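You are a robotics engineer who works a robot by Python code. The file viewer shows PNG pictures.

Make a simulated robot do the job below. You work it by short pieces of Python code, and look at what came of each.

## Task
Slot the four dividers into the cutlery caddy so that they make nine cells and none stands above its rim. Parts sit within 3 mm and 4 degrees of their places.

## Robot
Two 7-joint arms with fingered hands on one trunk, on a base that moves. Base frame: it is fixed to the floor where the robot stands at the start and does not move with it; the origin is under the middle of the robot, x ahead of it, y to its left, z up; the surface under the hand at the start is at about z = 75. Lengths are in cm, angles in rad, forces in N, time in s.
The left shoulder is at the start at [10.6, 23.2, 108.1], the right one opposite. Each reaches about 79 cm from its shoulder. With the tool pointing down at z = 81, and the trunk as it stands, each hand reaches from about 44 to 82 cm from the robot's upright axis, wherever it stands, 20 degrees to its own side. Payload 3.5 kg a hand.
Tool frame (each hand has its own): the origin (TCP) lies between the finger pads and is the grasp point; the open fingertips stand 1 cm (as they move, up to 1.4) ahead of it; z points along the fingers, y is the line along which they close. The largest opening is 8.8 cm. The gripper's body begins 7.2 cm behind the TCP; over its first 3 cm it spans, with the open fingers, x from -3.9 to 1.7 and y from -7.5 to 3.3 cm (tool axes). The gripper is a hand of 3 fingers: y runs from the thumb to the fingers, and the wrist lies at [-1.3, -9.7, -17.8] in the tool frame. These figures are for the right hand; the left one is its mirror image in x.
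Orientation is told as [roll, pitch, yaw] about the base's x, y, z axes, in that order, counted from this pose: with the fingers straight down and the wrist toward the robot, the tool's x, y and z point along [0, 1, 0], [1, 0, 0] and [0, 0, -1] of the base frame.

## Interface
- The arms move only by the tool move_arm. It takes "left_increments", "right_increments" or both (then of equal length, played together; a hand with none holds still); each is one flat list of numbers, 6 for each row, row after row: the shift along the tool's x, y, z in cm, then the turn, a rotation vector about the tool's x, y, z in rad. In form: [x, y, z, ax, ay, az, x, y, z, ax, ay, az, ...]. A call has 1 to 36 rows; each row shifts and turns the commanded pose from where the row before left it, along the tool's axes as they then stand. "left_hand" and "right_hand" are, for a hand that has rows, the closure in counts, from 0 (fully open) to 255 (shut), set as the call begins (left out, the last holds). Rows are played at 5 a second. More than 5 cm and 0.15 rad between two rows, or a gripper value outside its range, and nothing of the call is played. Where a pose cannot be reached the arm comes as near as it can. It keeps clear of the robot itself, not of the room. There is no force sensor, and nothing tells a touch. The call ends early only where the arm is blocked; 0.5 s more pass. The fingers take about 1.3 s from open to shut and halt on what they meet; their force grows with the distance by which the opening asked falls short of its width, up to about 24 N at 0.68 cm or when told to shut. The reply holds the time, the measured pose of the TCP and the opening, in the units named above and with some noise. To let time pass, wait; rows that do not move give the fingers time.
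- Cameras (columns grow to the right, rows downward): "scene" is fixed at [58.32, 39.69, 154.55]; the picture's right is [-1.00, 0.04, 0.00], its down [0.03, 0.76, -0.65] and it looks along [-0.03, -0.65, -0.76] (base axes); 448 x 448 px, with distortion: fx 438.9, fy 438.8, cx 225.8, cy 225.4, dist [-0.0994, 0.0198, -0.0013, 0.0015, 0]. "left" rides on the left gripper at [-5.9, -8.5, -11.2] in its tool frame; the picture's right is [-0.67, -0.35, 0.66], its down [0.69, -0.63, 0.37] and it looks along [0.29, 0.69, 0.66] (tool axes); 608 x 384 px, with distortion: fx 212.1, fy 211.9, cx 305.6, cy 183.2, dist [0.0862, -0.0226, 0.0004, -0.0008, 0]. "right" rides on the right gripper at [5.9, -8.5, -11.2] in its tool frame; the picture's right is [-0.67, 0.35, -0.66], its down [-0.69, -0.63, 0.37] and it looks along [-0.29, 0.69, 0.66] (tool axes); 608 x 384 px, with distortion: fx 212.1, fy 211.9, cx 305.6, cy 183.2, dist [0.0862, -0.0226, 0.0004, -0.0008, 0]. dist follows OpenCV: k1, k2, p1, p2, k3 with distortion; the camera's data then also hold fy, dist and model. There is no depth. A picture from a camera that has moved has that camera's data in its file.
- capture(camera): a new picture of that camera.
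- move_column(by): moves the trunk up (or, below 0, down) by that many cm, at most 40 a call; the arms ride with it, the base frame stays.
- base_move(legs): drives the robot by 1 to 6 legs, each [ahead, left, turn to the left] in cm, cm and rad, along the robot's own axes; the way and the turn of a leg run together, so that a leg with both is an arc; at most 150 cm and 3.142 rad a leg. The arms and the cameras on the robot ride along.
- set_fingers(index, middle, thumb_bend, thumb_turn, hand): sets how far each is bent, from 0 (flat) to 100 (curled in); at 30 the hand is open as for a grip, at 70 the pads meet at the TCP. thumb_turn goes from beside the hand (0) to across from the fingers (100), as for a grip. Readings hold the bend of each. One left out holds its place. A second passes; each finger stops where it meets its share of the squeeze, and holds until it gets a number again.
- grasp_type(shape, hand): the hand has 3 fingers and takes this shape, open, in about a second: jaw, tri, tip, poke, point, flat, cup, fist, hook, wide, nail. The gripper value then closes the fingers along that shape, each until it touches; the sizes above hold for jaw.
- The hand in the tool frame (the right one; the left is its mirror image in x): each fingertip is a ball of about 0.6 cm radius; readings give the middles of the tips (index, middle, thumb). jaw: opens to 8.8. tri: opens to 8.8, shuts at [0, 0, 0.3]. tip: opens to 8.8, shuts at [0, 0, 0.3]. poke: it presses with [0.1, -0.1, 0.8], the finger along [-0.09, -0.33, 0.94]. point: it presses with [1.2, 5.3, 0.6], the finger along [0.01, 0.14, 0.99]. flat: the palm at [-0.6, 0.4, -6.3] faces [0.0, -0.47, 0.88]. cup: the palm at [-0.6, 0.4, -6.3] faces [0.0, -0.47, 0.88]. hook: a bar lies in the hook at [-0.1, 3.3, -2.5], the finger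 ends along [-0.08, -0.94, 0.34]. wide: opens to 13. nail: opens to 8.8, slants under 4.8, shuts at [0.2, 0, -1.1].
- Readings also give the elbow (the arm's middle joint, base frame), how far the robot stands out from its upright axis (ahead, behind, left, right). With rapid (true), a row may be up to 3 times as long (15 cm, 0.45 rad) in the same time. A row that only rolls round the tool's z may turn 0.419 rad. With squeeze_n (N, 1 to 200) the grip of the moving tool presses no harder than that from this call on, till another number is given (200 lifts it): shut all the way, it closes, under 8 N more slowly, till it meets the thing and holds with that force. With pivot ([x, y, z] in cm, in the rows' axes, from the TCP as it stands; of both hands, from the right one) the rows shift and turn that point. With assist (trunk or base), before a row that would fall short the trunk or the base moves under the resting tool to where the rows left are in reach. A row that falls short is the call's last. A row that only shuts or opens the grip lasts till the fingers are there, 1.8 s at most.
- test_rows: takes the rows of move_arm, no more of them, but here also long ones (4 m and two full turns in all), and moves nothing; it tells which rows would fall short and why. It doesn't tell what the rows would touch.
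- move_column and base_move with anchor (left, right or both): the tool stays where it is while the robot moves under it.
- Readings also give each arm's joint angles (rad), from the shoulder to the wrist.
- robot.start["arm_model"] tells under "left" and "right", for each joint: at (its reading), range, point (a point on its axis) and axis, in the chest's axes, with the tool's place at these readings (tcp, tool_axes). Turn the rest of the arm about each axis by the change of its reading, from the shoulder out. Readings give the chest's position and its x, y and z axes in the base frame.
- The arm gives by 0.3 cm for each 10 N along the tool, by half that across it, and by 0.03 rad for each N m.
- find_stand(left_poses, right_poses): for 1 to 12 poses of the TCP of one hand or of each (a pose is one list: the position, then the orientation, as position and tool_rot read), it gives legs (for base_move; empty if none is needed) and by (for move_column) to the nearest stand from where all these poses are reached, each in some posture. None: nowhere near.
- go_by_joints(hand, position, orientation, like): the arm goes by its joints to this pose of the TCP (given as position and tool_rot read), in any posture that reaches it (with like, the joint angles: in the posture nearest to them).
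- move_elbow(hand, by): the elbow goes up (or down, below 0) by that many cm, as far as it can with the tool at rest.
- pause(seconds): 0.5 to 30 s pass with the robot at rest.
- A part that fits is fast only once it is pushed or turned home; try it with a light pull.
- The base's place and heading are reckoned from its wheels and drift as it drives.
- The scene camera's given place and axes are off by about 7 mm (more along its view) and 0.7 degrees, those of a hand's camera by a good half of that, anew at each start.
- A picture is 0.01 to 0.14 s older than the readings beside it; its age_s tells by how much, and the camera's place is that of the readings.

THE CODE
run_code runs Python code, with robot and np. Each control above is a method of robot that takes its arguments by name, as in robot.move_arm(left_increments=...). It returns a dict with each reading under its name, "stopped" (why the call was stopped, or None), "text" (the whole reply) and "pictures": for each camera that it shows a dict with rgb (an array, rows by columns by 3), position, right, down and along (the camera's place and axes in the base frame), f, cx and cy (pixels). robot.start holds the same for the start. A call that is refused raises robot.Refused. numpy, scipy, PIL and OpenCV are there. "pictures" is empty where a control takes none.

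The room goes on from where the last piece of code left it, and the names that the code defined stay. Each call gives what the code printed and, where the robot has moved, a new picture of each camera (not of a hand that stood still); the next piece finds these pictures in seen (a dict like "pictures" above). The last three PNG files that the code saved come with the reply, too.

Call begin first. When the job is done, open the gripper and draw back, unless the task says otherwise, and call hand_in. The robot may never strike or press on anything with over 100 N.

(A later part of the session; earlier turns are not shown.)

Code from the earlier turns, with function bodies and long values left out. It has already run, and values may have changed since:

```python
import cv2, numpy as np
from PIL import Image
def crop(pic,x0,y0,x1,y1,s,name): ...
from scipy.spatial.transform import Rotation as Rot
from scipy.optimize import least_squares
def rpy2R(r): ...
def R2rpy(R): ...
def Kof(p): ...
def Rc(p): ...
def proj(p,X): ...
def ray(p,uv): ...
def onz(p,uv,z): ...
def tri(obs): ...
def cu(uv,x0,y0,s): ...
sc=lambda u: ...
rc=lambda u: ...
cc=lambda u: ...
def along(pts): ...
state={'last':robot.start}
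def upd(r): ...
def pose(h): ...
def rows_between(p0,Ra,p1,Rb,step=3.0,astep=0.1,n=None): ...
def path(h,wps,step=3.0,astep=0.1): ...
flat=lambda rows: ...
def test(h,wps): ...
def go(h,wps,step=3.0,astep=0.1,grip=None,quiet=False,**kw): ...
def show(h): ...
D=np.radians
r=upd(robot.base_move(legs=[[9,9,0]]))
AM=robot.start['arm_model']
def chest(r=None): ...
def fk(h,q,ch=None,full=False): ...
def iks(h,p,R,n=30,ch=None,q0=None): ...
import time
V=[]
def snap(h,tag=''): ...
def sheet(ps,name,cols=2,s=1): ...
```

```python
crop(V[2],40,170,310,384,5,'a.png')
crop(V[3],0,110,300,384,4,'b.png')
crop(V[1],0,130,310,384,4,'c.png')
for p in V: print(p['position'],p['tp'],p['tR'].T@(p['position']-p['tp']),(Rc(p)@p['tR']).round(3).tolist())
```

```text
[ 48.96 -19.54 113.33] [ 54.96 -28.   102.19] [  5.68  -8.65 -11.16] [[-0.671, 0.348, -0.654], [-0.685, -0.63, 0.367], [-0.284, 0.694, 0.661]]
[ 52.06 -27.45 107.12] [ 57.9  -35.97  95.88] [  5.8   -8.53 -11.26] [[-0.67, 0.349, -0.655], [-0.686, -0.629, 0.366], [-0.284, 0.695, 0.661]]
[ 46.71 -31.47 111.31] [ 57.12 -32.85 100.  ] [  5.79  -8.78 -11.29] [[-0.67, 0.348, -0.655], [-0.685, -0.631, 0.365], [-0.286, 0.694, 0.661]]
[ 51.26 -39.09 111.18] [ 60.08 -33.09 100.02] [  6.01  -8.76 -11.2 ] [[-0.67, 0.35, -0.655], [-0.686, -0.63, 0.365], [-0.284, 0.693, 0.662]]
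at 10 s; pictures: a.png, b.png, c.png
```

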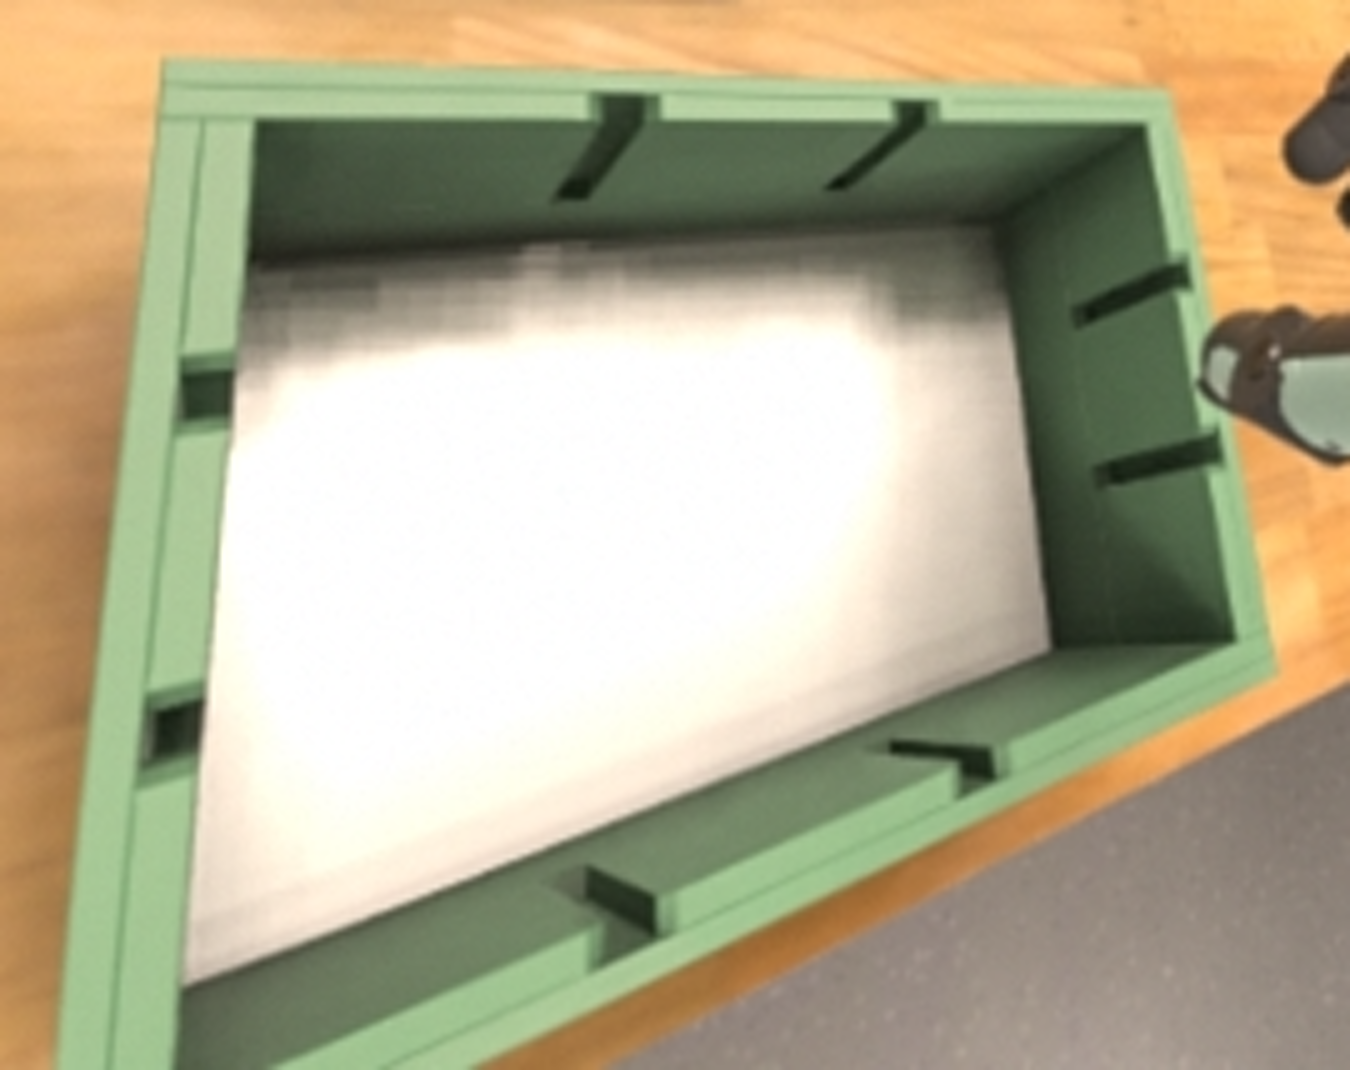

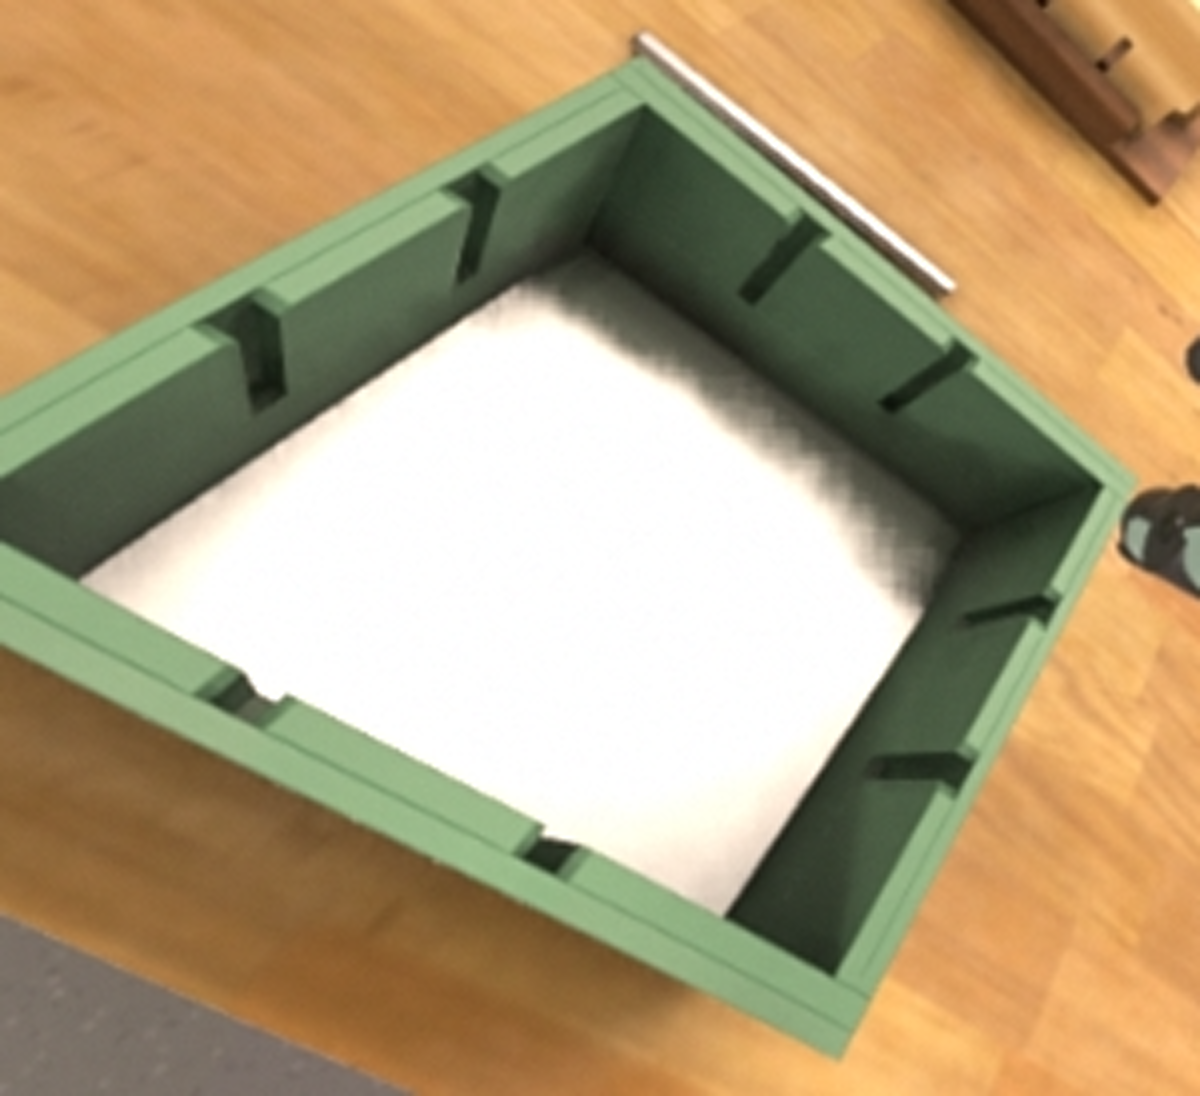

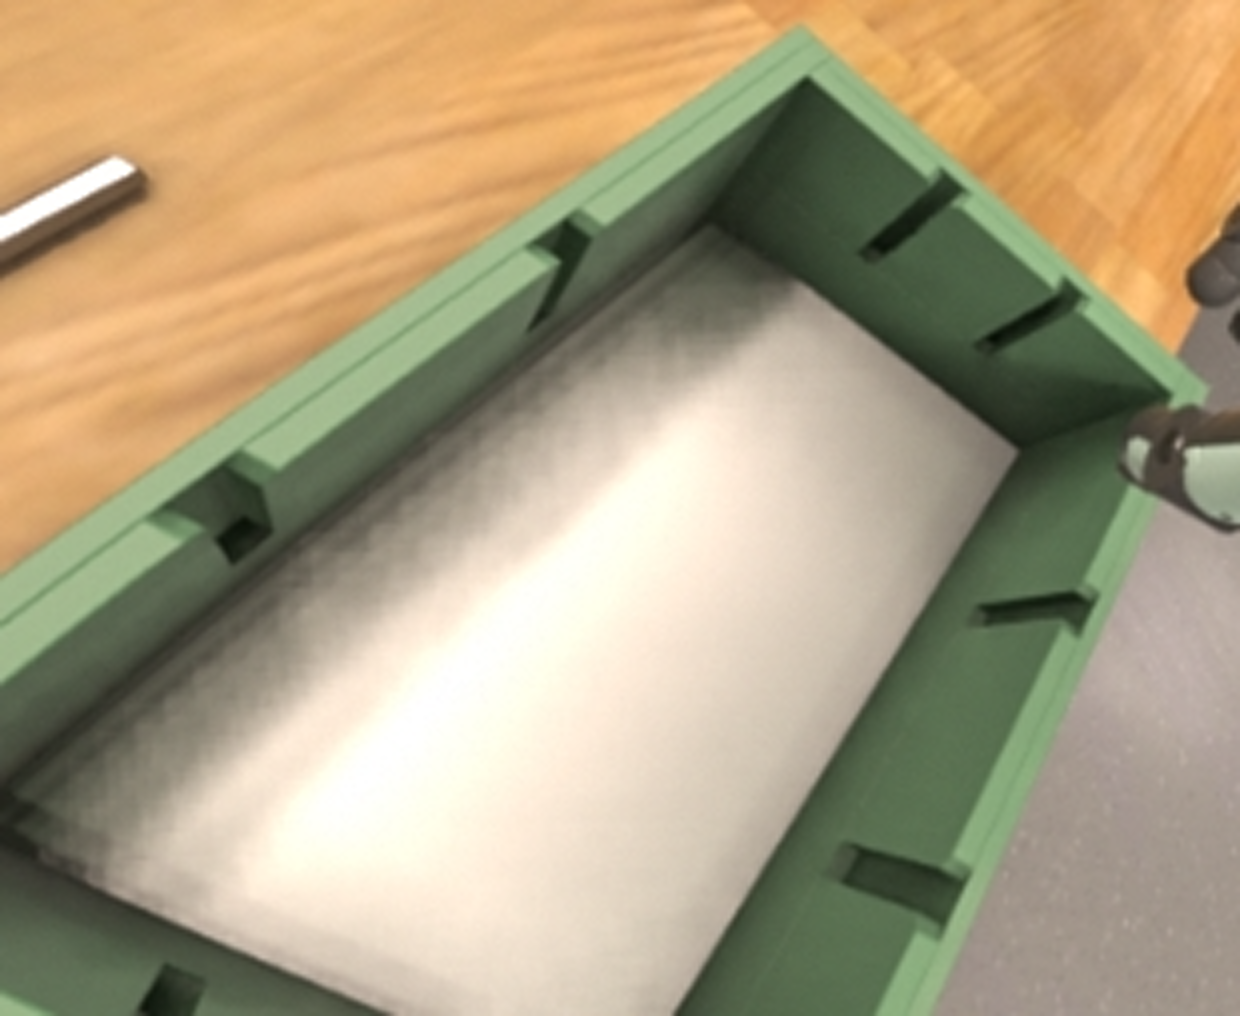

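```python
for i in range(6):
    r=upd(robot.pause(seconds=0.5)); c=robot.capture(camera='right'); p=c['pictures']['right']
    print(r['right_position'],c['right_position'],r['right_tool_rot'],p['position'],np.round(p['along'],4).tolist(),fk('right',r['right_joint angles'])[0],r['right_fingertips'],p['age_s'])
```

```text
Traceback (most recent call last):
  File "code10", line 4, in <module>
    print(r['right_position'],c['right_position'],r['right_tool_rot'],p['position'],np.round(p['along'],4).tolist(),fk('right',r['right_joint angles'])[0],r['right_fingertips'],p['age_s'])
                              ~^^^^^^^^^^^^^^^^^^
KeyError: 'right_position'
at 11 s; pictures: scene
```

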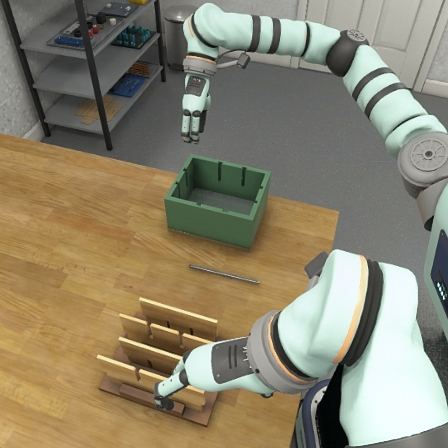

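```python
print(c.keys(),c['text'])
for i in range(8):
    r=upd(robot.pause(seconds=0.5)); c=robot.capture(camera='right'); p=c['pictures']['right']
    print(r['right_position'],r['right_tool_rot'],p['position'],p['along'].tolist(),fk('right',r['right_joint angles'])[0],r['chest position'],r['robot x, y, heading'],p['age_s'])
```

```text
dict_keys(['stopped', 'text', 'taken', 'pictures']) taken
[60.12, -33.08, 99.97] [-0.003, -0.002, 1.199] [ 51.21 -39.02 111.13] [0.5205, 0.5437, -0.6584] [ 59.73 -33.21 100.36] [13.87, 9.11, 106.78] [9.32, 9.53, -0.001] 0.096
[60.11, -33.08, 99.97] [-0.003, -0.002, 1.199] [ 51.21 -39.02 111.13] [0.5205, 0.5437, -0.6584] [ 59.73 -33.21 100.37] [13.87, 9.11, 106.78] [9.31, 9.53, -0.001] 0.105
[60.11, -33.08, 99.97] [-0.003, -0.002, 1.199] [ 51.21 -39.02 111.13] [0.5205, 0.5437, -0.6583] [ 59.73 -33.21 100.37] [13.87, 9.11, 106.78] [9.31, 9.53, -0.001] 0.115
[60.11, -33.08, 99.97] [-0.003, -0.002, 1.199] [ 51.21 -39.02 111.13] [0.5205, 0.5437, -0.6583] [ 59.73 -33.21 100.37] [13.87, 9.11, 106.78] [9.31, 9.53, -0.001] 0.091
[60.11, -33.08, 99.97] [-0.003, -0.002, 1.199] [ 51.21 -39.02 111.13] [0.5205, 0.5436, -0.6583] [ 59.73 -33.21 100.37] [13.87, 9.11, 106.78] [9.31, 9.53, -0.001] 0.1
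[60.11, -33.08, 99.97] [-0.003, -0.002, 1.199] [ 51.21 -39.02 111.13] [0.5205, 0.5437, -0.6583] [ 59.73 -33.21 100.37] [13.87, 9.11, 106.78] [9.31, 9.53, -0.001] 0.11
[60.11, -33.08, 99.97] [-0.003, -0.002, 1.199] [ 51.21 -39.02 111.13] [0.5205, 0.5437, -0.6583] [ 59.73 -33.21 100.37] [13.87, 9.11, 106.78] [9.31, 9.53, -0.001] 0.119
[60.11, -33.08, 99.97] [-0.003, -0.002, 1.199] [ 51.21 -39.02 111.13] [0.5205, 0.5437, -0.6583] [ 59.73 -33.21 100.37] [13.87, 9.11, 106.78] [9.31, 9.53, -0.001] 0.095
at 15 s; pictures: scene
```

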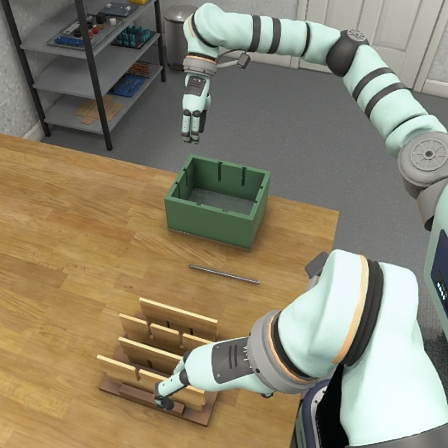

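```python
def snap(h,tag='',wait=0.5):
    if wait: upd(robot.pause(seconds=wait))
    p=dict(robot.capture(camera=h)['pictures'][h]); p['tag']=tag;p['cam']=h
    if h!='scene': p['tp'],p['tR']=pose(h);p['tips']=np.array(state['last'][h+'_fingertips'])
    V.append(p); return p
r=upd(robot.move_elbow(hand='right',by=-10));show('right')
go('right',[((60,-41,99),[0,0,D(69)])]); snap('right','cad')
go('right',[((57,-33,93),[0,0,D(69)])]); snap('right','cad')
go('right',[((54,-36,96),[0,0,D(45)])]); snap('right','cad')
go('right',[((54,-34,101),[0,0,D(0)])]); snap('right','cad')
go('right',[((54,-38,98),[0,0,D(-55)])]); snap('right','cad')
go('right',[((53,-30,93),[0,0,D(-21)])]); snap('right','cad')
sheet(V[4:],'a.png')
```

```text
right t 16.5 [60.08, -33.09, 100.01] [-0.003, -0.003, 1.199] gap 2.42 q [0.892, 1.33, 0.012, 1.388, 2.656, -2.236, -0.101] elb [32.41, -41.29, 103.21]
right t 17.7 [59.91, -40.96, 99.01] [-0.003, -0.002, 1.2] gap 2.42 q [0.953, 1.37, -0.042, 1.07, 2.73, -2.396, -0.276] elb [32.85, -41.51, 104.68]
right t 19.4 [56.8, -32.92, 93.15] [0.0, 0.002, 1.205] gap 2.42 q [0.572, 1.258, 0.195, 1.578, 2.531, -2.112, -0.194] elb [28.46, -42.36, 98.69]
right t 21.3 [54.07, -36.0, 96.07] [-0.002, 0.002, 0.79] gap 2.42 q [0.297, 1.312, 0.501, 1.733, 2.368, -1.946, 0.08] elb [23.31, -44.08, 98.94]
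right t 23.8 [53.91, -33.9, 101.2] [0.003, 0.0, -0.005] gap 2.42 q [0.082, 1.527, 0.67, 2.028, 2.009, -1.763, 1.002] elb [20.45, -45.04, 105.92]
right t 27.2 [53.96, -38.05, 98.06] [-0.004, 0.003, -0.959] gap 2.42 q [-0.131, 1.822, 0.571, 2.051, 1.855, -1.929, 2.131] elb [21.39, -43.78, 113.54]
right t 29.3 [53.04, -30.06, 92.92] [-0.004, -0.002, -0.367] gap 2.42 q [-0.066, 1.656, 0.463, 2.295, 1.623, -1.609, 1.641] elb [20.3, -44.75, 108.78]
at 30 s; pictures: scene, right, a.png
```

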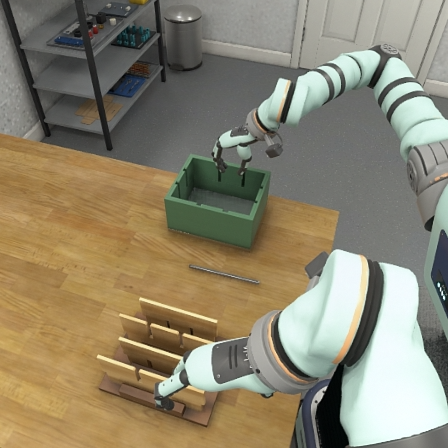

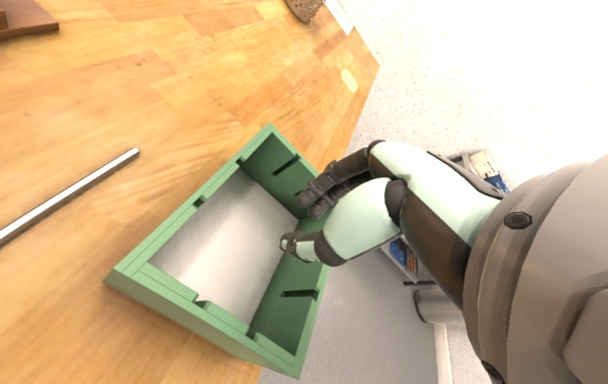

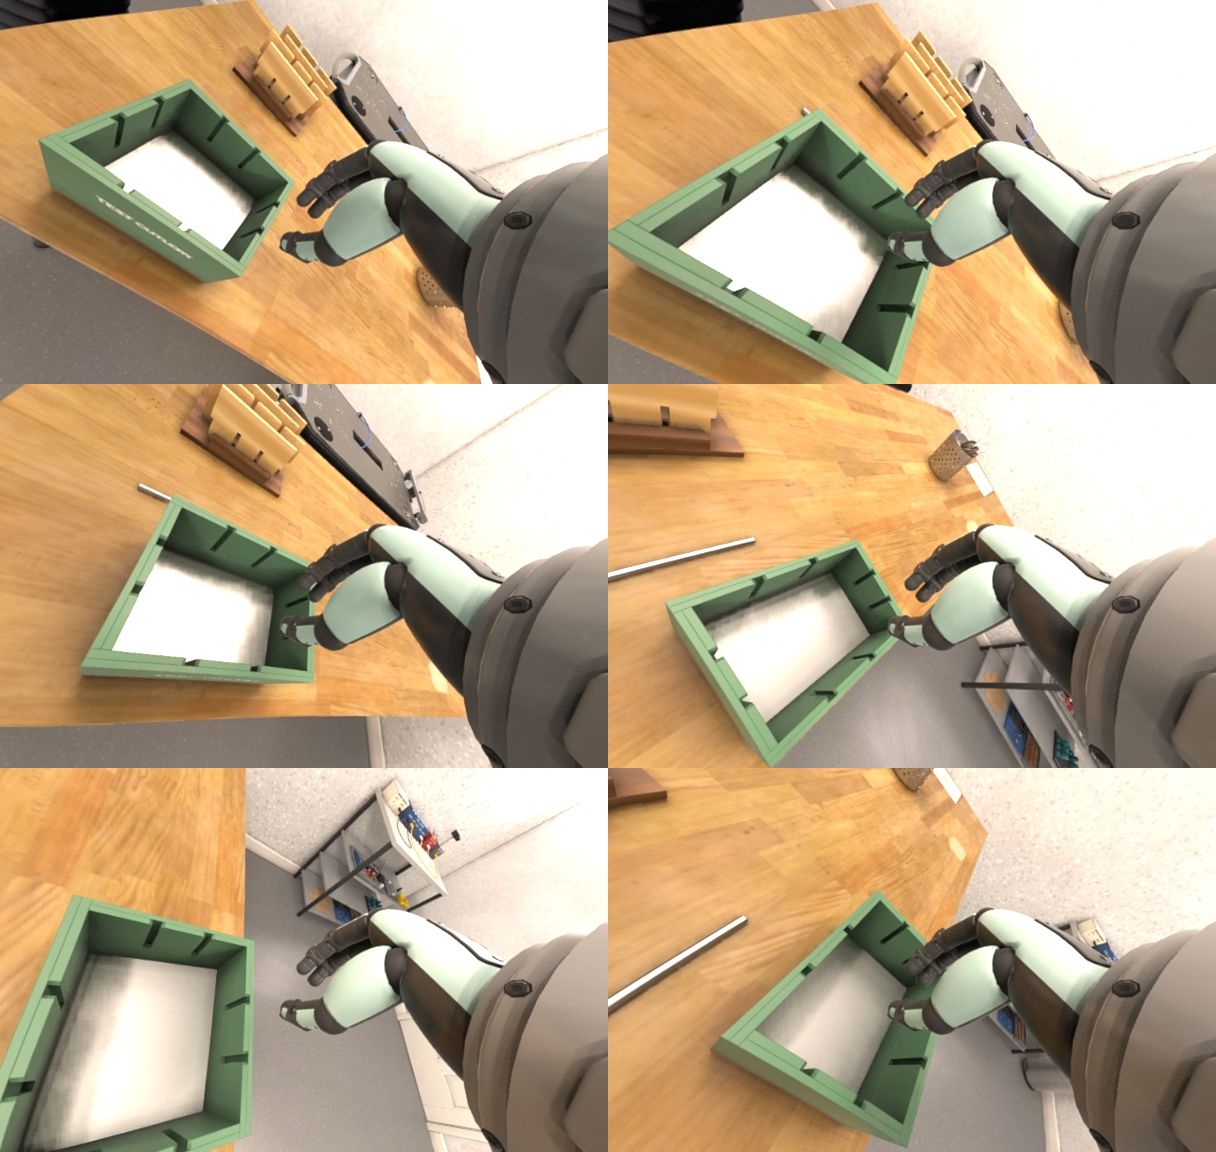

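```python
go('right',[((55,-25,100),[0,0,D(-10)]),((63,-3,100),[0,0,D(20)])]); snap('right','rack')
go('right',[((66,-3,98),[0,0,D(70)])]); snap('right','rack')
go('right',[((67,4,94),[0,0,D(70)])]); snap('right','rack')
go('right',[((70,10,97),[0,0,D(70)])]); snap('right','rack')
go('right',[((66,7,96),[0,0,D(35)])]); snap('right','rack')
go('right',[((68,3,98),[0,0,D(0)])]); snap('right','rack')
snap('left','rack',0)
sheet(V[10:16],'a.png')
```

```text
right t 33.5 [63.0, -2.99, 99.94] [-0.004, -0.001, 0.348] gap 2.42 q [1.421, 0.963, -0.621, 2.002, 1.792, -2.0, 1.48] elb [44.7, -31.19, 104.42]
right t 36.3 [65.97, -2.71, 97.94] [0.001, -0.007, 1.225] gap 2.42 q [1.299, 0.771, -0.379, 1.611, 2.093, -1.958, 0.323] elb [45.12, -28.1, 99.8]
right t 37.9 [66.85, 3.76, 93.97] [0.005, 0.005, 1.224] gap 2.42 q [1.309, 0.59, -0.45, 1.546, 1.894, -1.888, 0.323] elb [47.09, -22.93, 97.2]
right t 39.6 [70.13, 10.03, 97.04] [-0.001, 0.002, 1.224] gap 2.42 q [1.508, 0.431, -0.497, 1.264, 1.822, -1.848, 0.267] elb [49.26, -16.41, 101.41]
right t 41.8 [65.84, 7.0, 95.89] [0.002, -0.004, 0.609] gap 2.42 q [1.405, 0.613, -0.632, 1.758, 1.583, -1.904, 1.154] elb [47.9, -22.49, 99.76]
right t 44.0 [68.1, 2.98, 98.09] [-0.001, 0.0, 0.0] gap 2.42 q [1.566, 0.695, -0.794, 1.737, 1.648, -2.194, 1.895] elb [48.63, -22.99, 104.77]
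at 44 s; pictures: scene, right, a.png
```

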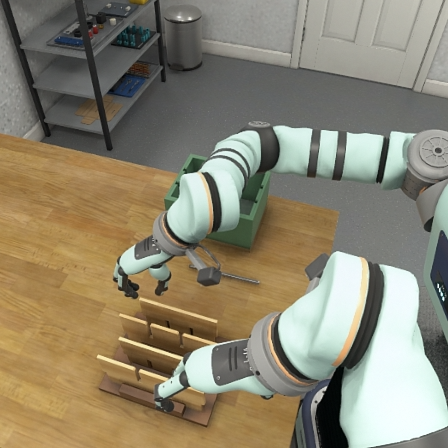

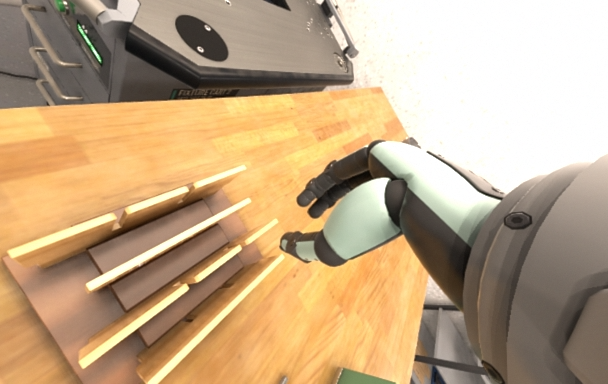

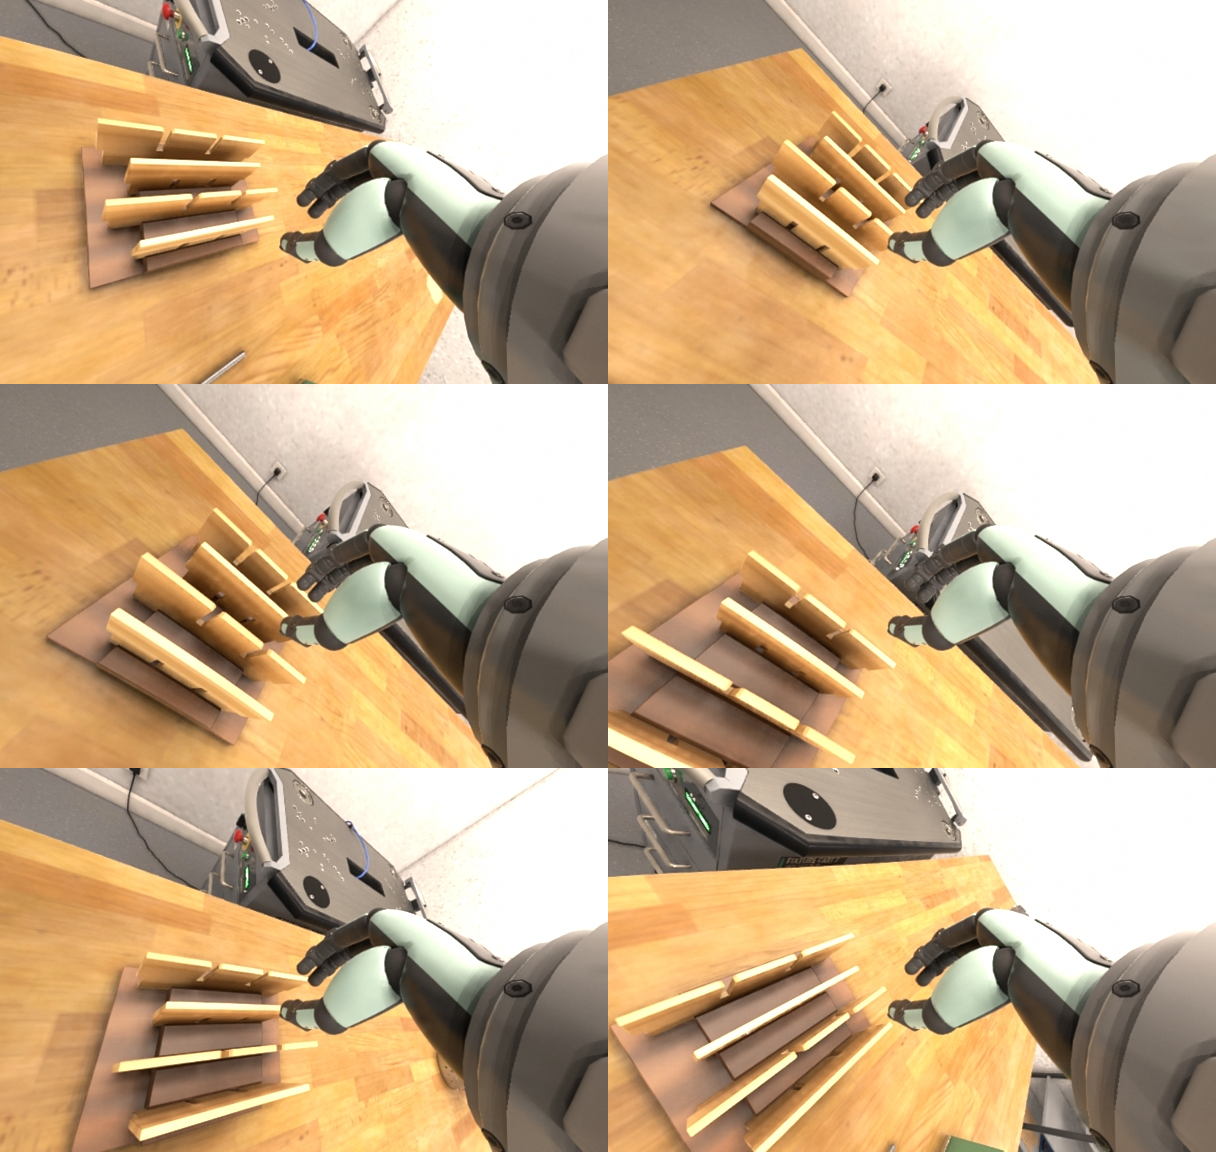

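```python
from scipy.ndimage import map_coordinates, gaussian_filter
HM=np.zeros((384,608),np.uint8)
cv2.fillPoly(HM,[np.array([(274,236),(284,226),(300,226),(304,212),(292,204),(296,188),(325,160),(370,136),(410,138),(470,160),(510,190),(540,170),(608,148),(608,384),(480,384),(460,310),(420,270),(395,245),(335,272),(300,267),(276,252)],np.int32)],1)
def corr(p,mount,dp=None,use='tcp'):
    q=dict(p)
    if p['cam']=='right' and use=='tcp':
        Rn=Rc({'right':[-0.670,0.349,-0.655],'down':[-0.6855,-0.630,0.366],'along':[-0.284,0.694,0.661]})
        M=Rn@p['tR'].T; pos=p['tp']+p['tR']@np.array([5.9,-8.5,-11.2])
    else: M=Rc(p);pos=np.array(p['position'],float)
    pos=pos+M.T@mount[:3]; M=Rot.from_rotvec(mount[3:]).as_matrix()@M
    if dp is not None:
        pos=pos+dp[:3]; M=Rot.from_rotvec(dp[3:]).as_matrix()@M
    q['position']=pos;q['right'],q['down'],q['along']=M;return q
def boxhit(o,X,boxes,eps=0.04):
    # boxes: (center,R,half)
    hid=np.zeros(len(X),bool)
    for c,R,h in boxes:
        a=(o-c)@R; d=(X-o)@R; h=np.array(h)-eps
        with np.errstate(divide='ignore',invalid='ignore'):
            t1=(-h-a)/d;t2=(h-a)/d
        lo=np.minimum(t1,t2).max(1);hi=np.maximum(t1,t2).min(1)
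        hid|=(lo<hi)&(lo<0.9999)&(hi>0)
    return hid
def Rz(a): return Rot.from_rotvec([0,0,a]).as_matrix()
CN=['x','y','z','yaw','L','W','t','a1','a2','b1','b2','gw','gd','H']
def caddy(c):
    x,y,z,yaw,L,W,t,a1,a2,b1,b2,gw,gd,H=c; l,w=L/2,W/2;S=[]
    for s in(-1,1):
        S.append([(-l-t,s*(w+t),0),(l+t,s*(w+t),0)]);S.append([(s*(l+t),-w-t,0),(s*(l+t),w+t,0)])
        for u,v in[(-l,a1-.7),(a1+.7,a2-.7),(a2+.7,l)]:S.append([(u,s*w,0),(v,s*w,0)])
        for u,v in[(-w,b1-.7),(b1+.7,b2-.7),(b2+.7,w)]:S.append([(s*l,u,0),(s*l,v,0)])
        for e in(-1,1):
            for a in(a1,a2):S.append([(a+e*gw/2,s*w,-.5),(a+e*gw/2,s*w,-gd+.3)])
            for b in(b1,b2):S.append([(s*l,b+e*gw/2,-.5),(s*l,b+e*gw/2,-gd+.3)])
            S.append([(s*(l+t),e*(w+t),0),(s*(l+t),e*(w+t),-H)])
        for a in(a1,a2):S.append([(a-gw/3,s*w,-gd),(a+gw/3,s*w,-gd)])
        for b in(b1,b2):S.append([(s*l,b-gw/3,-gd),(s*l,b+gw/3,-gd)])
        S.append([(-l,s*w,-H),(l,s*w,-H)]);S.append([(s*l,-w,-H),(s*l,w,-H)])
    R=Rz(yaw);o=np.array([x,y,z]);S=np.array(S,float)@R.T+o
    B=[]
    for s in(-1,1):
        B.append((o+R@[0,s*(w+t/2),-H/2],R,(l+t,t/2,H/2)));B.append((o+R@[s*(l+t/2),0,-H/2],R,(t/2,w+t,H/2)))
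    return S,B
def samples(q,S,B,sp=4,mask=True,mx=40):
    I=[];T=[]
    for i,(a,b) in enumerate(S):
        if min((a-q['position'])@q['along'],(b-q['position'])@q['along'])<2: continue
        uv=proj(q,[a,b]);Lp=np.linalg.norm(uv[1]-uv[0]);n=int(np.clip(Lp/sp,1,mx))
        I+=[i]*n;T+=list((np.arange(n)+.5)/n*.9+.05)
    I=np.array(I);T=np.array(T);X=S[I,0]+(S[I,1]-S[I,0])*T[:,None]
    uv=proj(q,X);h,w=q['rgb'].shape[:2]
    dd=(X-q['position']);cs=dd@q['along']/np.linalg.norm(dd,axis=1)
    ok=(uv[:,0]>5)&(uv[:,0]<w-6)&(uv[:,1]>5)&(uv[:,1]<h-6)&~boxhit(q['position'],X,B)&(cs>0.45)
    M=q.get('mask',HM if q['cam']=='right' else (HM[:,::-1] if q['cam']=='left' else None))
    if M is not None and mask: ok&=M[np.clip(uv[:,1].astype(int),0,h-1),np.clip(uv[:,0].astype(int),0,w-1)]==0
    return I[ok],T[ok]
def measure(q,S,I,T,rng=4,thr=6):
    X=S[I,0]+(S[I,1]-S[I,0])*T[:,None];uv=proj(q,X);t=proj(q,X+(S[I,1]-S[I,0])*1e-3)-uv;t/=np.linalg.norm(t,axis=1,keepdims=True)
    n=np.c_[-t[:,1],t[:,0]];s=np.arange(-rng-1,rng+1.01,.25);im=q['rgb'].astype(float);prof=0
    for o in(-1,0,1):
        g=uv[:,None]+n[:,None]*s[None,:,None]+t[:,None]*o
        prof=prof+np.stack([map_coordinates(im[...,k],[g[...,1],g[...,0]],order=3,mode='nearest',prefilter=False) for k in range(3)],-1)/3
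    G=np.linalg.norm(prof[:,4:]-prof[:,:-4],axis=2);ss=s[2:-2]
    pk=np.zeros_like(G,bool);pk[:,1:-1]=(G[:,1:-1]>=G[:,:-2])&(G[:,1:-1]>G[:,2:])
    sc=G*pk*np.exp(-.5*(ss/(rng*.7))**2);k=np.clip(sc.argmax(1),1,len(ss)-2);r=np.arange(len(k))
    a,b,c=G[r,k-1],G[r,k],G[r,k+1];off=ss[k]+.25*np.clip(.5*(a-c)/(a-2*b+c-1e-9),-1,1)
    ok=(b>thr)&(sc.max(1)>0)
    return I[ok],T[ok],(uv+n*off[:,None])[ok],n[ok],np.clip(b[ok]/25,.3,1)
def resid(q,S,m):
    I,T,uv,n,w=m;X=S[I,0]+(S[I,1]-S[I,0])*T[:,None];return ((proj(q,X)-uv)*n).sum(1)*w
def overlay(q,S,B,box=None,s=3,m=None,mask=True):
    h,w=q['rgb'].shape[:2];x0,y0,x1,y1=box or (0,0,w,h)
    im=cv2.resize(q['rgb'][y0:y1,x0:x1],None,fx=s,fy=s,interpolation=cv2.INTER_CUBIC)
    I,T=samples(q,S,B,1.5,mask,200);uv=proj(q,S[I,0]+(S[I,1]-S[I,0])*T[:,None])
    for u in (uv-[x0,y0]+.5)*s-.5: cv2.circle(im,(int(round(u[0])),int(round(u[1]))),0 if s<4 else 1,(255,0,0),-1)
    return im
def save(im,n): Image.fromarray(im).save(n)
# manual start from views 2 and 3
c2=lambda u:cu(u,40,170,5);c3=lambda u:cu(u,0,110,4);c1=lambda u:cu(u,0,130,4)
print(tri([(V[2],c2((256,121))),(V[3],c3((646,104)))]))
print(tri([(V[2],c2((1146,126))),(V[3],c3((1101,487))),(V[1],c1((807,77)))]))
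print(tri([(V[2],c2((1235,641))),(V[3],c3((836,974))),(V[1],c1((1168,398)))]))
print(tri([(V[2],c2((1052,648))),(V[1],c1((1019,452)))]))
print(tri([(V[2],c2((1170,91))),(V[3],c3((1136,482))),(V[1],c1((802,25)))]))
print(tri([(V[2],c2((1278,672))),(V[3],c3((838,1057))),(V[1],c1((1210,387)))]))
print(tri([(V[2],c2((165,60))),(V[3],c3((640,56)))]))
```

```text
(array([ 49.74, -23.24,  87.09]), [array([ 0.6, -0.5]), array([-0.6,  0. ])])
(array([ 65.57, -29.34,  87.53]), [array([0.5, 0.8]), array([ 0.3, -0.4]), array([-1.1,  0.1])])
(array([ 61.19, -41.59,  87.3 ]), [array([0.2, 0.2]), array([-0.4, -0.2]), array([-0.1, -0.3])])
(array([ 61.  , -41.37,  78.88]), [array([ 0.6, -0.1]), array([-0.5,  0.4])])
(array([ 66.9 , -28.73,  87.55]), [array([0.6, 1.1]), array([ 0.4, -0.5]), array([-1.4, -0.1])])
(array([ 61.74, -42.85,  87.57]), [array([0.6, 0.5]), array([ 1.2, -0.7]), array([-0.6,  0.7])])
(array([ 49.1 , -21.96,  87.18]), [array([ 0.4, -0.3]), array([-0.3, -0. ])])
at 44 s; pictures: none, as the robot has not moved
```

```python
pts={'i-+':[(2,c2((256,121))),(3,c3((646,104)))],'i++':[(2,c2((1146,126))),(3,c3((1101,487))),(1,c1((807,77)))],'i+-':[(2,c2((1235,641))),(3,c3((836,974))),(1,c1((1168,398)))],
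'f+-':[(2,c2((1052,648))),(1,c1((1019,452)))],
'o++':[(2,c2((1170,91))),(3,c3((1136,482))),(1,c1((802,25))),(0,(247,170)),(4,(294,181)),(7,(251,156)),(8,(73,127)),(9,(270,123))],
'o+-':[(2,c2((1278,672))),(3,c3((838,1057))),(1,c1((1210,387))),(4,(241,277)),(6,(313,297)),(8,(254,173))],
'o-+':[(2,c2((165,60))),(3,c3((640,56))),(0,(112,306)),(4,(190,79)),(5,(210,108)),(6,(173,111)),(7,(59,219)),(9,(110,269))],
'o--':[(4,(39,141)),(5,(1,235)),(6,(81,283)),(8,(249,367))]}
def cpt(c,k):
    x,y,z,yaw,L,W,t=c[:7];e=t if k[0]=='o' else 0
    return np.array([x,y,z])+Rz(yaw)@[(1 if k[1]=='+' else -1)*(L/2+e),(1 if k[2]=='+' else -1)*(W/2+e),-c[13] if k[0]=='f' else 0]
c0=np.array([56.6,-32.6,85.5,D(-21),18,14,1.1,-3.85,2.25,-2.4,2.4,.7,4.8,9.5])
def f(x):
    r=[]
    for k,ob in pts.items():
        for i,uv in ob: r+=list(proj(corr(V[i],x[14:]),cpt(x,k))[0]-uv)
    return np.r_[r,(x[:14]-c0)*.05,x[14:17]/.4,x[17:]/.008]
s=least_squares(f,np.r_[c0,np.zeros(6)],loss='soft_l1');print(s.x,s.x[17:]*57.3,np.abs(s.fun).mean(),s.fun.round(1))
cad=s.x[:14].copy();mount=s.x[14:].copy()
S,B=caddy(cad)
save(np.vstack([np.hstack([overlay(corr(V[i],mount),S,B,(0,70,340,384),2) for i in ii]) for ii in[(1,2),(4,8)]]),'a.png')
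```

```text
[ 55.46 -32.43  85.63  -0.35  18.27  14.17   1.11  -3.85   2.25  -2.4    2.4    0.7    4.8    9.81  -0.5    0.1   -0.79   0.    -0.     0.  ] [ 0.24 -0.17  0.22] 0.7370945062772536 [ 2.4  0.1  0.   0.4  0.5  0.4  0.4 -0.2  0.3 -0.5  0.4  0.6 -0.2 -0.   0.5 -1.5  0.   0.7 -0.3 -1.2  0.5  0.8  0.2 -0.4 -0.1 -0.2 -2.1 -0.4  0.8
  1.5 -2.6 -0.5  0.2  0.9 -2.  -0.8 -0.   1.1  0.7 -0.2 -1.2 -0.2 -0.5 -1.1 -0.6  0.7 -1.   0.8  2.4 -0.1  0.5  0.6  4.5  3.3 -1.  -0.2  1.8  0.7
 -0.1 -1.6 -3.   0.1  0.2  0.7  0.9 -0.7 -3.   0.2 -0.7 -2.  -0.4 -1.1 -0.1  0.   0.   0.   0.   0.   0.   0.   0.   0.   0.   0.   0.   0.  -1.2
  0.2 -2.   0.5 -0.4  0.5]
at 44 s; pictures: a.png
```

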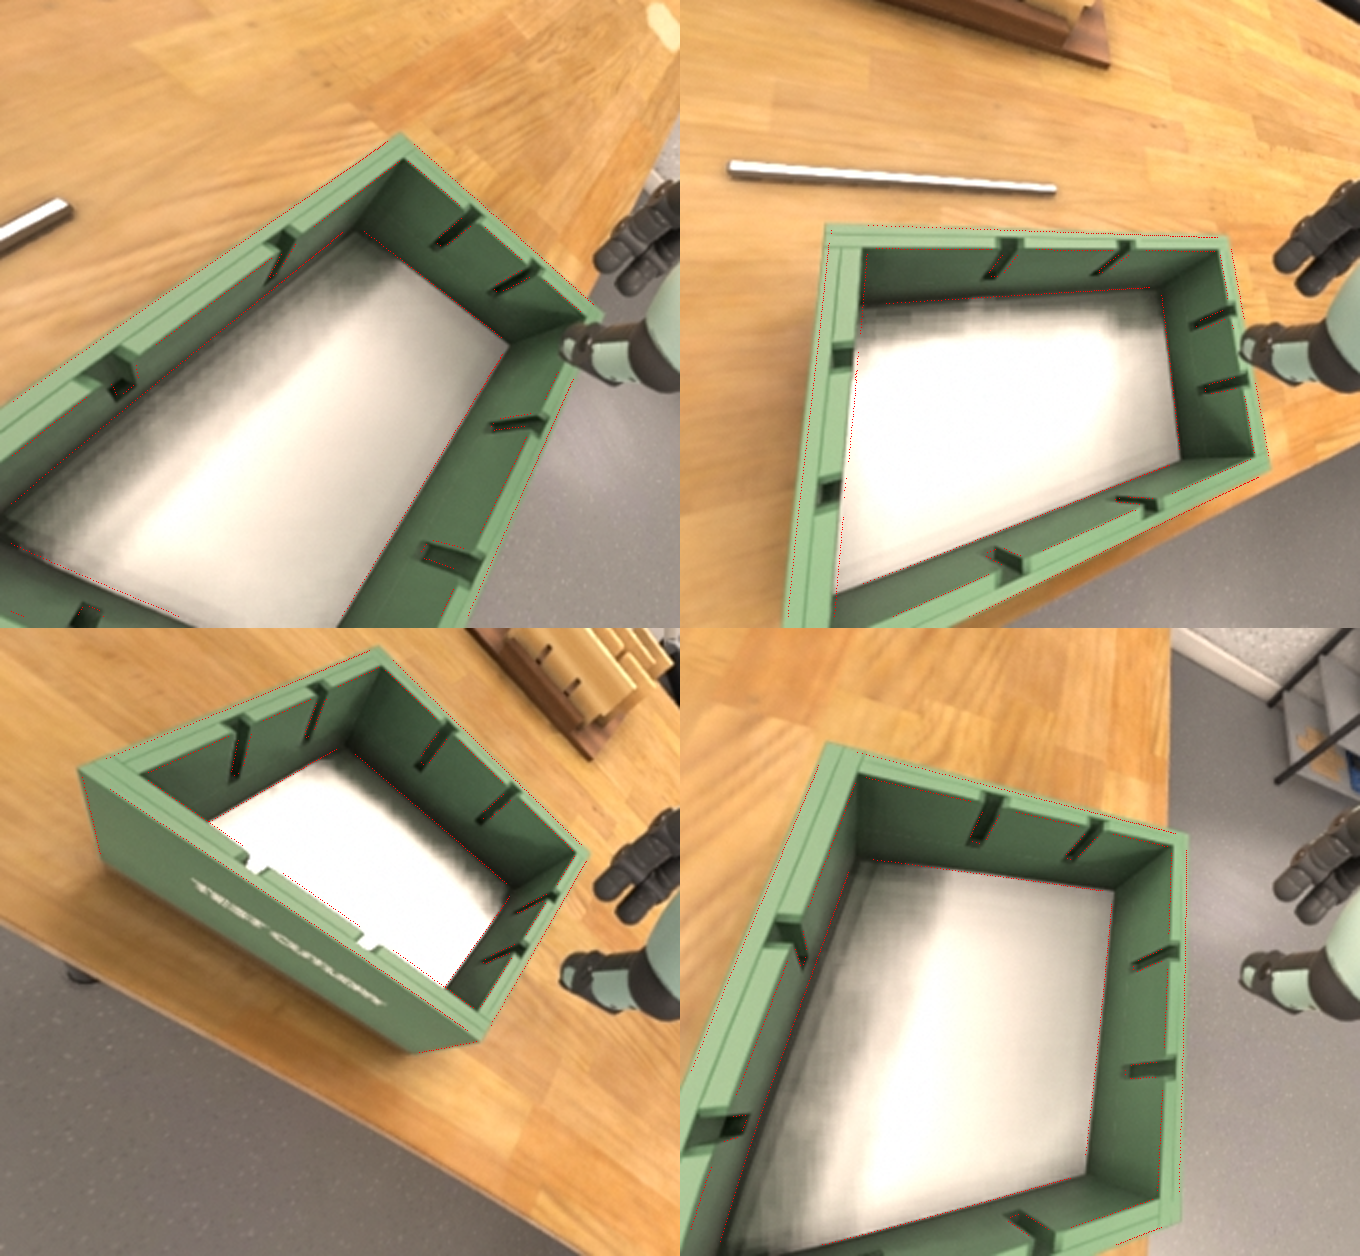

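```python
def fitcad(idx,cad,mount,use,its=(5,3,2.5),sp=.1,sr=.003):
    n=len(idx);x=np.r_[cad,mount,np.zeros(6*n)]
    for rng in its:
        S,B=caddy(x[:14]);ms=[]
        for j,i in enumerate(idx):
            q=corr(V[i],x[14:20],x[20+6*j:26+6*j],use);I,T=samples(q,S,B,5,mx=20);ms.append(measure(q,S,I,T,rng))
        def f(x):
            S,B=caddy(x[:14]);r=[resid(corr(V[i],x[14:20],x[20+6*j:26+6*j],use),S,ms[j])/0.8 for j,i in enumerate(idx)]
            d=x[20:].reshape(-1,6)
            return np.concatenate(r+[(d[:,:3]/sp).ravel(),(d[:,3:]/sr).ravel(),x[14:17]/.5,x[17:20]/.01])
        nd=sum(len(m[0]) for m in ms)
        def loss(z):
            rho=np.stack([z,np.ones_like(z),np.zeros_like(z)]);t=1+z[:nd]/.5
            rho[0,:nd]=.5*np.log(t);rho[1,:nd]=1/t;rho[2,:nd]=-2/t**2;return rho
        s=least_squares(f,x,loss=loss,max_nfev=15,x_scale='jac');x=s.x
    print(use,dict(zip(CN,x[:14].round(3).tolist())),'yaw',np.degrees(x[3]).round(2),'mount',x[14:17],np.degrees(x[17:20]),'med',np.median(np.abs(s.fun[:nd]))*.8,nd,'cost',s.cost)
    d=x[20:].reshape(-1,6).copy();d[:,3:]*=57.3;print(d)
    return x
t=time.time()
xa=fitcad(range(10),cad,mount,'tcp');print(time.time()-t)
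xb=fitcad(range(10),cad,mount,'cam')
```

```text
tcp {'x': 55.476, 'y': -32.496, 'z': 85.83, 'yaw': -0.353, 'L': 18.139, 'W': 14.115, 't': 1.092, 'a1': -3.83, 'a2': 2.215, 'b1': -2.401, 'b2': 2.439, 'gw': 0.705, 'gd': 5.876, 'H': 9.958} yaw -20.23 mount [-0.37  0.23 -0.53] [0.2  0.07 0.  ] med 0.11652290203164353 2576 cost 123.54980291141337
[[-0.05 -0.01 -0.05  0.02  0.1   0.03]
 [ 0.08 -0.03  0.04 -0.05  0.07  0.02]
 [ 0.02 -0.05  0.05  0.19 -0.17 -0.15]
 [-0.01 -0.07 -0.02 -0.05 -0.04 -0.  ]
 [ 0.01  0.05  0.01 -0.07  0.04  0.09]
 [ 0.02  0.03 -0.02 -0.01 -0.11 -0.02]
 [-0.06  0.02  0.07 -0.07 -0.05 -0.07]
 [ 0.01 -0.03 -0.01  0.02  0.11  0.11]
 [ 0.    0.03 -0.09 -0.02  0.02  0.01]
 [-0.03  0.07  0.02  0.06  0.02 -0.02]]
6.577949523925781
cam {'x': 55.376, 'y': -32.636, 'z': 86.023, 'yaw': -0.35, 'L': 17.983, 'W': 13.992, 't': 1.082, 'a1': -3.797, 'a2': 2.197, 'b1': -2.38, 'b2': 2.418, 'gw': 0.699, 'gd': 5.826, 'H': 9.877} yaw -20.03 mount [-0.27  0.24 -0.41] [0.05 0.19 0.13] med 0.11995703758118448 2574 cost 121.83659577293125
[[-0.01 -0.02 -0.03  0.01  0.06  0.08]
 [ 0.01 -0.01  0.01  0.03  0.08 -0.  ]
 [ 0.06  0.02 -0.04  0.11 -0.15 -0.16]
 [ 0.01 -0.02 -0.03 -0.08 -0.12 -0.04]
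 [-0.02  0.   -0.02 -0.    0.12  0.  ]
 [ 0.01  0.02  0.05 -0.03  0.01  0.06]
 [-0.03 -0.06  0.06 -0.06  0.   -0.  ]
 [-0.01  0.02  0.06  0.02  0.02  0.  ]
 [-0.01  0.01 -0.06  0.02  0.01  0.07]
 [-0.01  0.04  0.01 -0.02 -0.01  0.01]]
at 44 s; pictures: none, as the robot has not moved
```

```python
cad=xb[:14].copy();mount=xb[14:20].copy()
crop(V[10],75,105,290,295,6,'a.png')
crop(V[14],75,170,325,384,5,'b.png')
crop(V[6],175,0,315,120,8,'c.png')
```

```text
at 44 s; pictures: a.png, b.png, c.png
```

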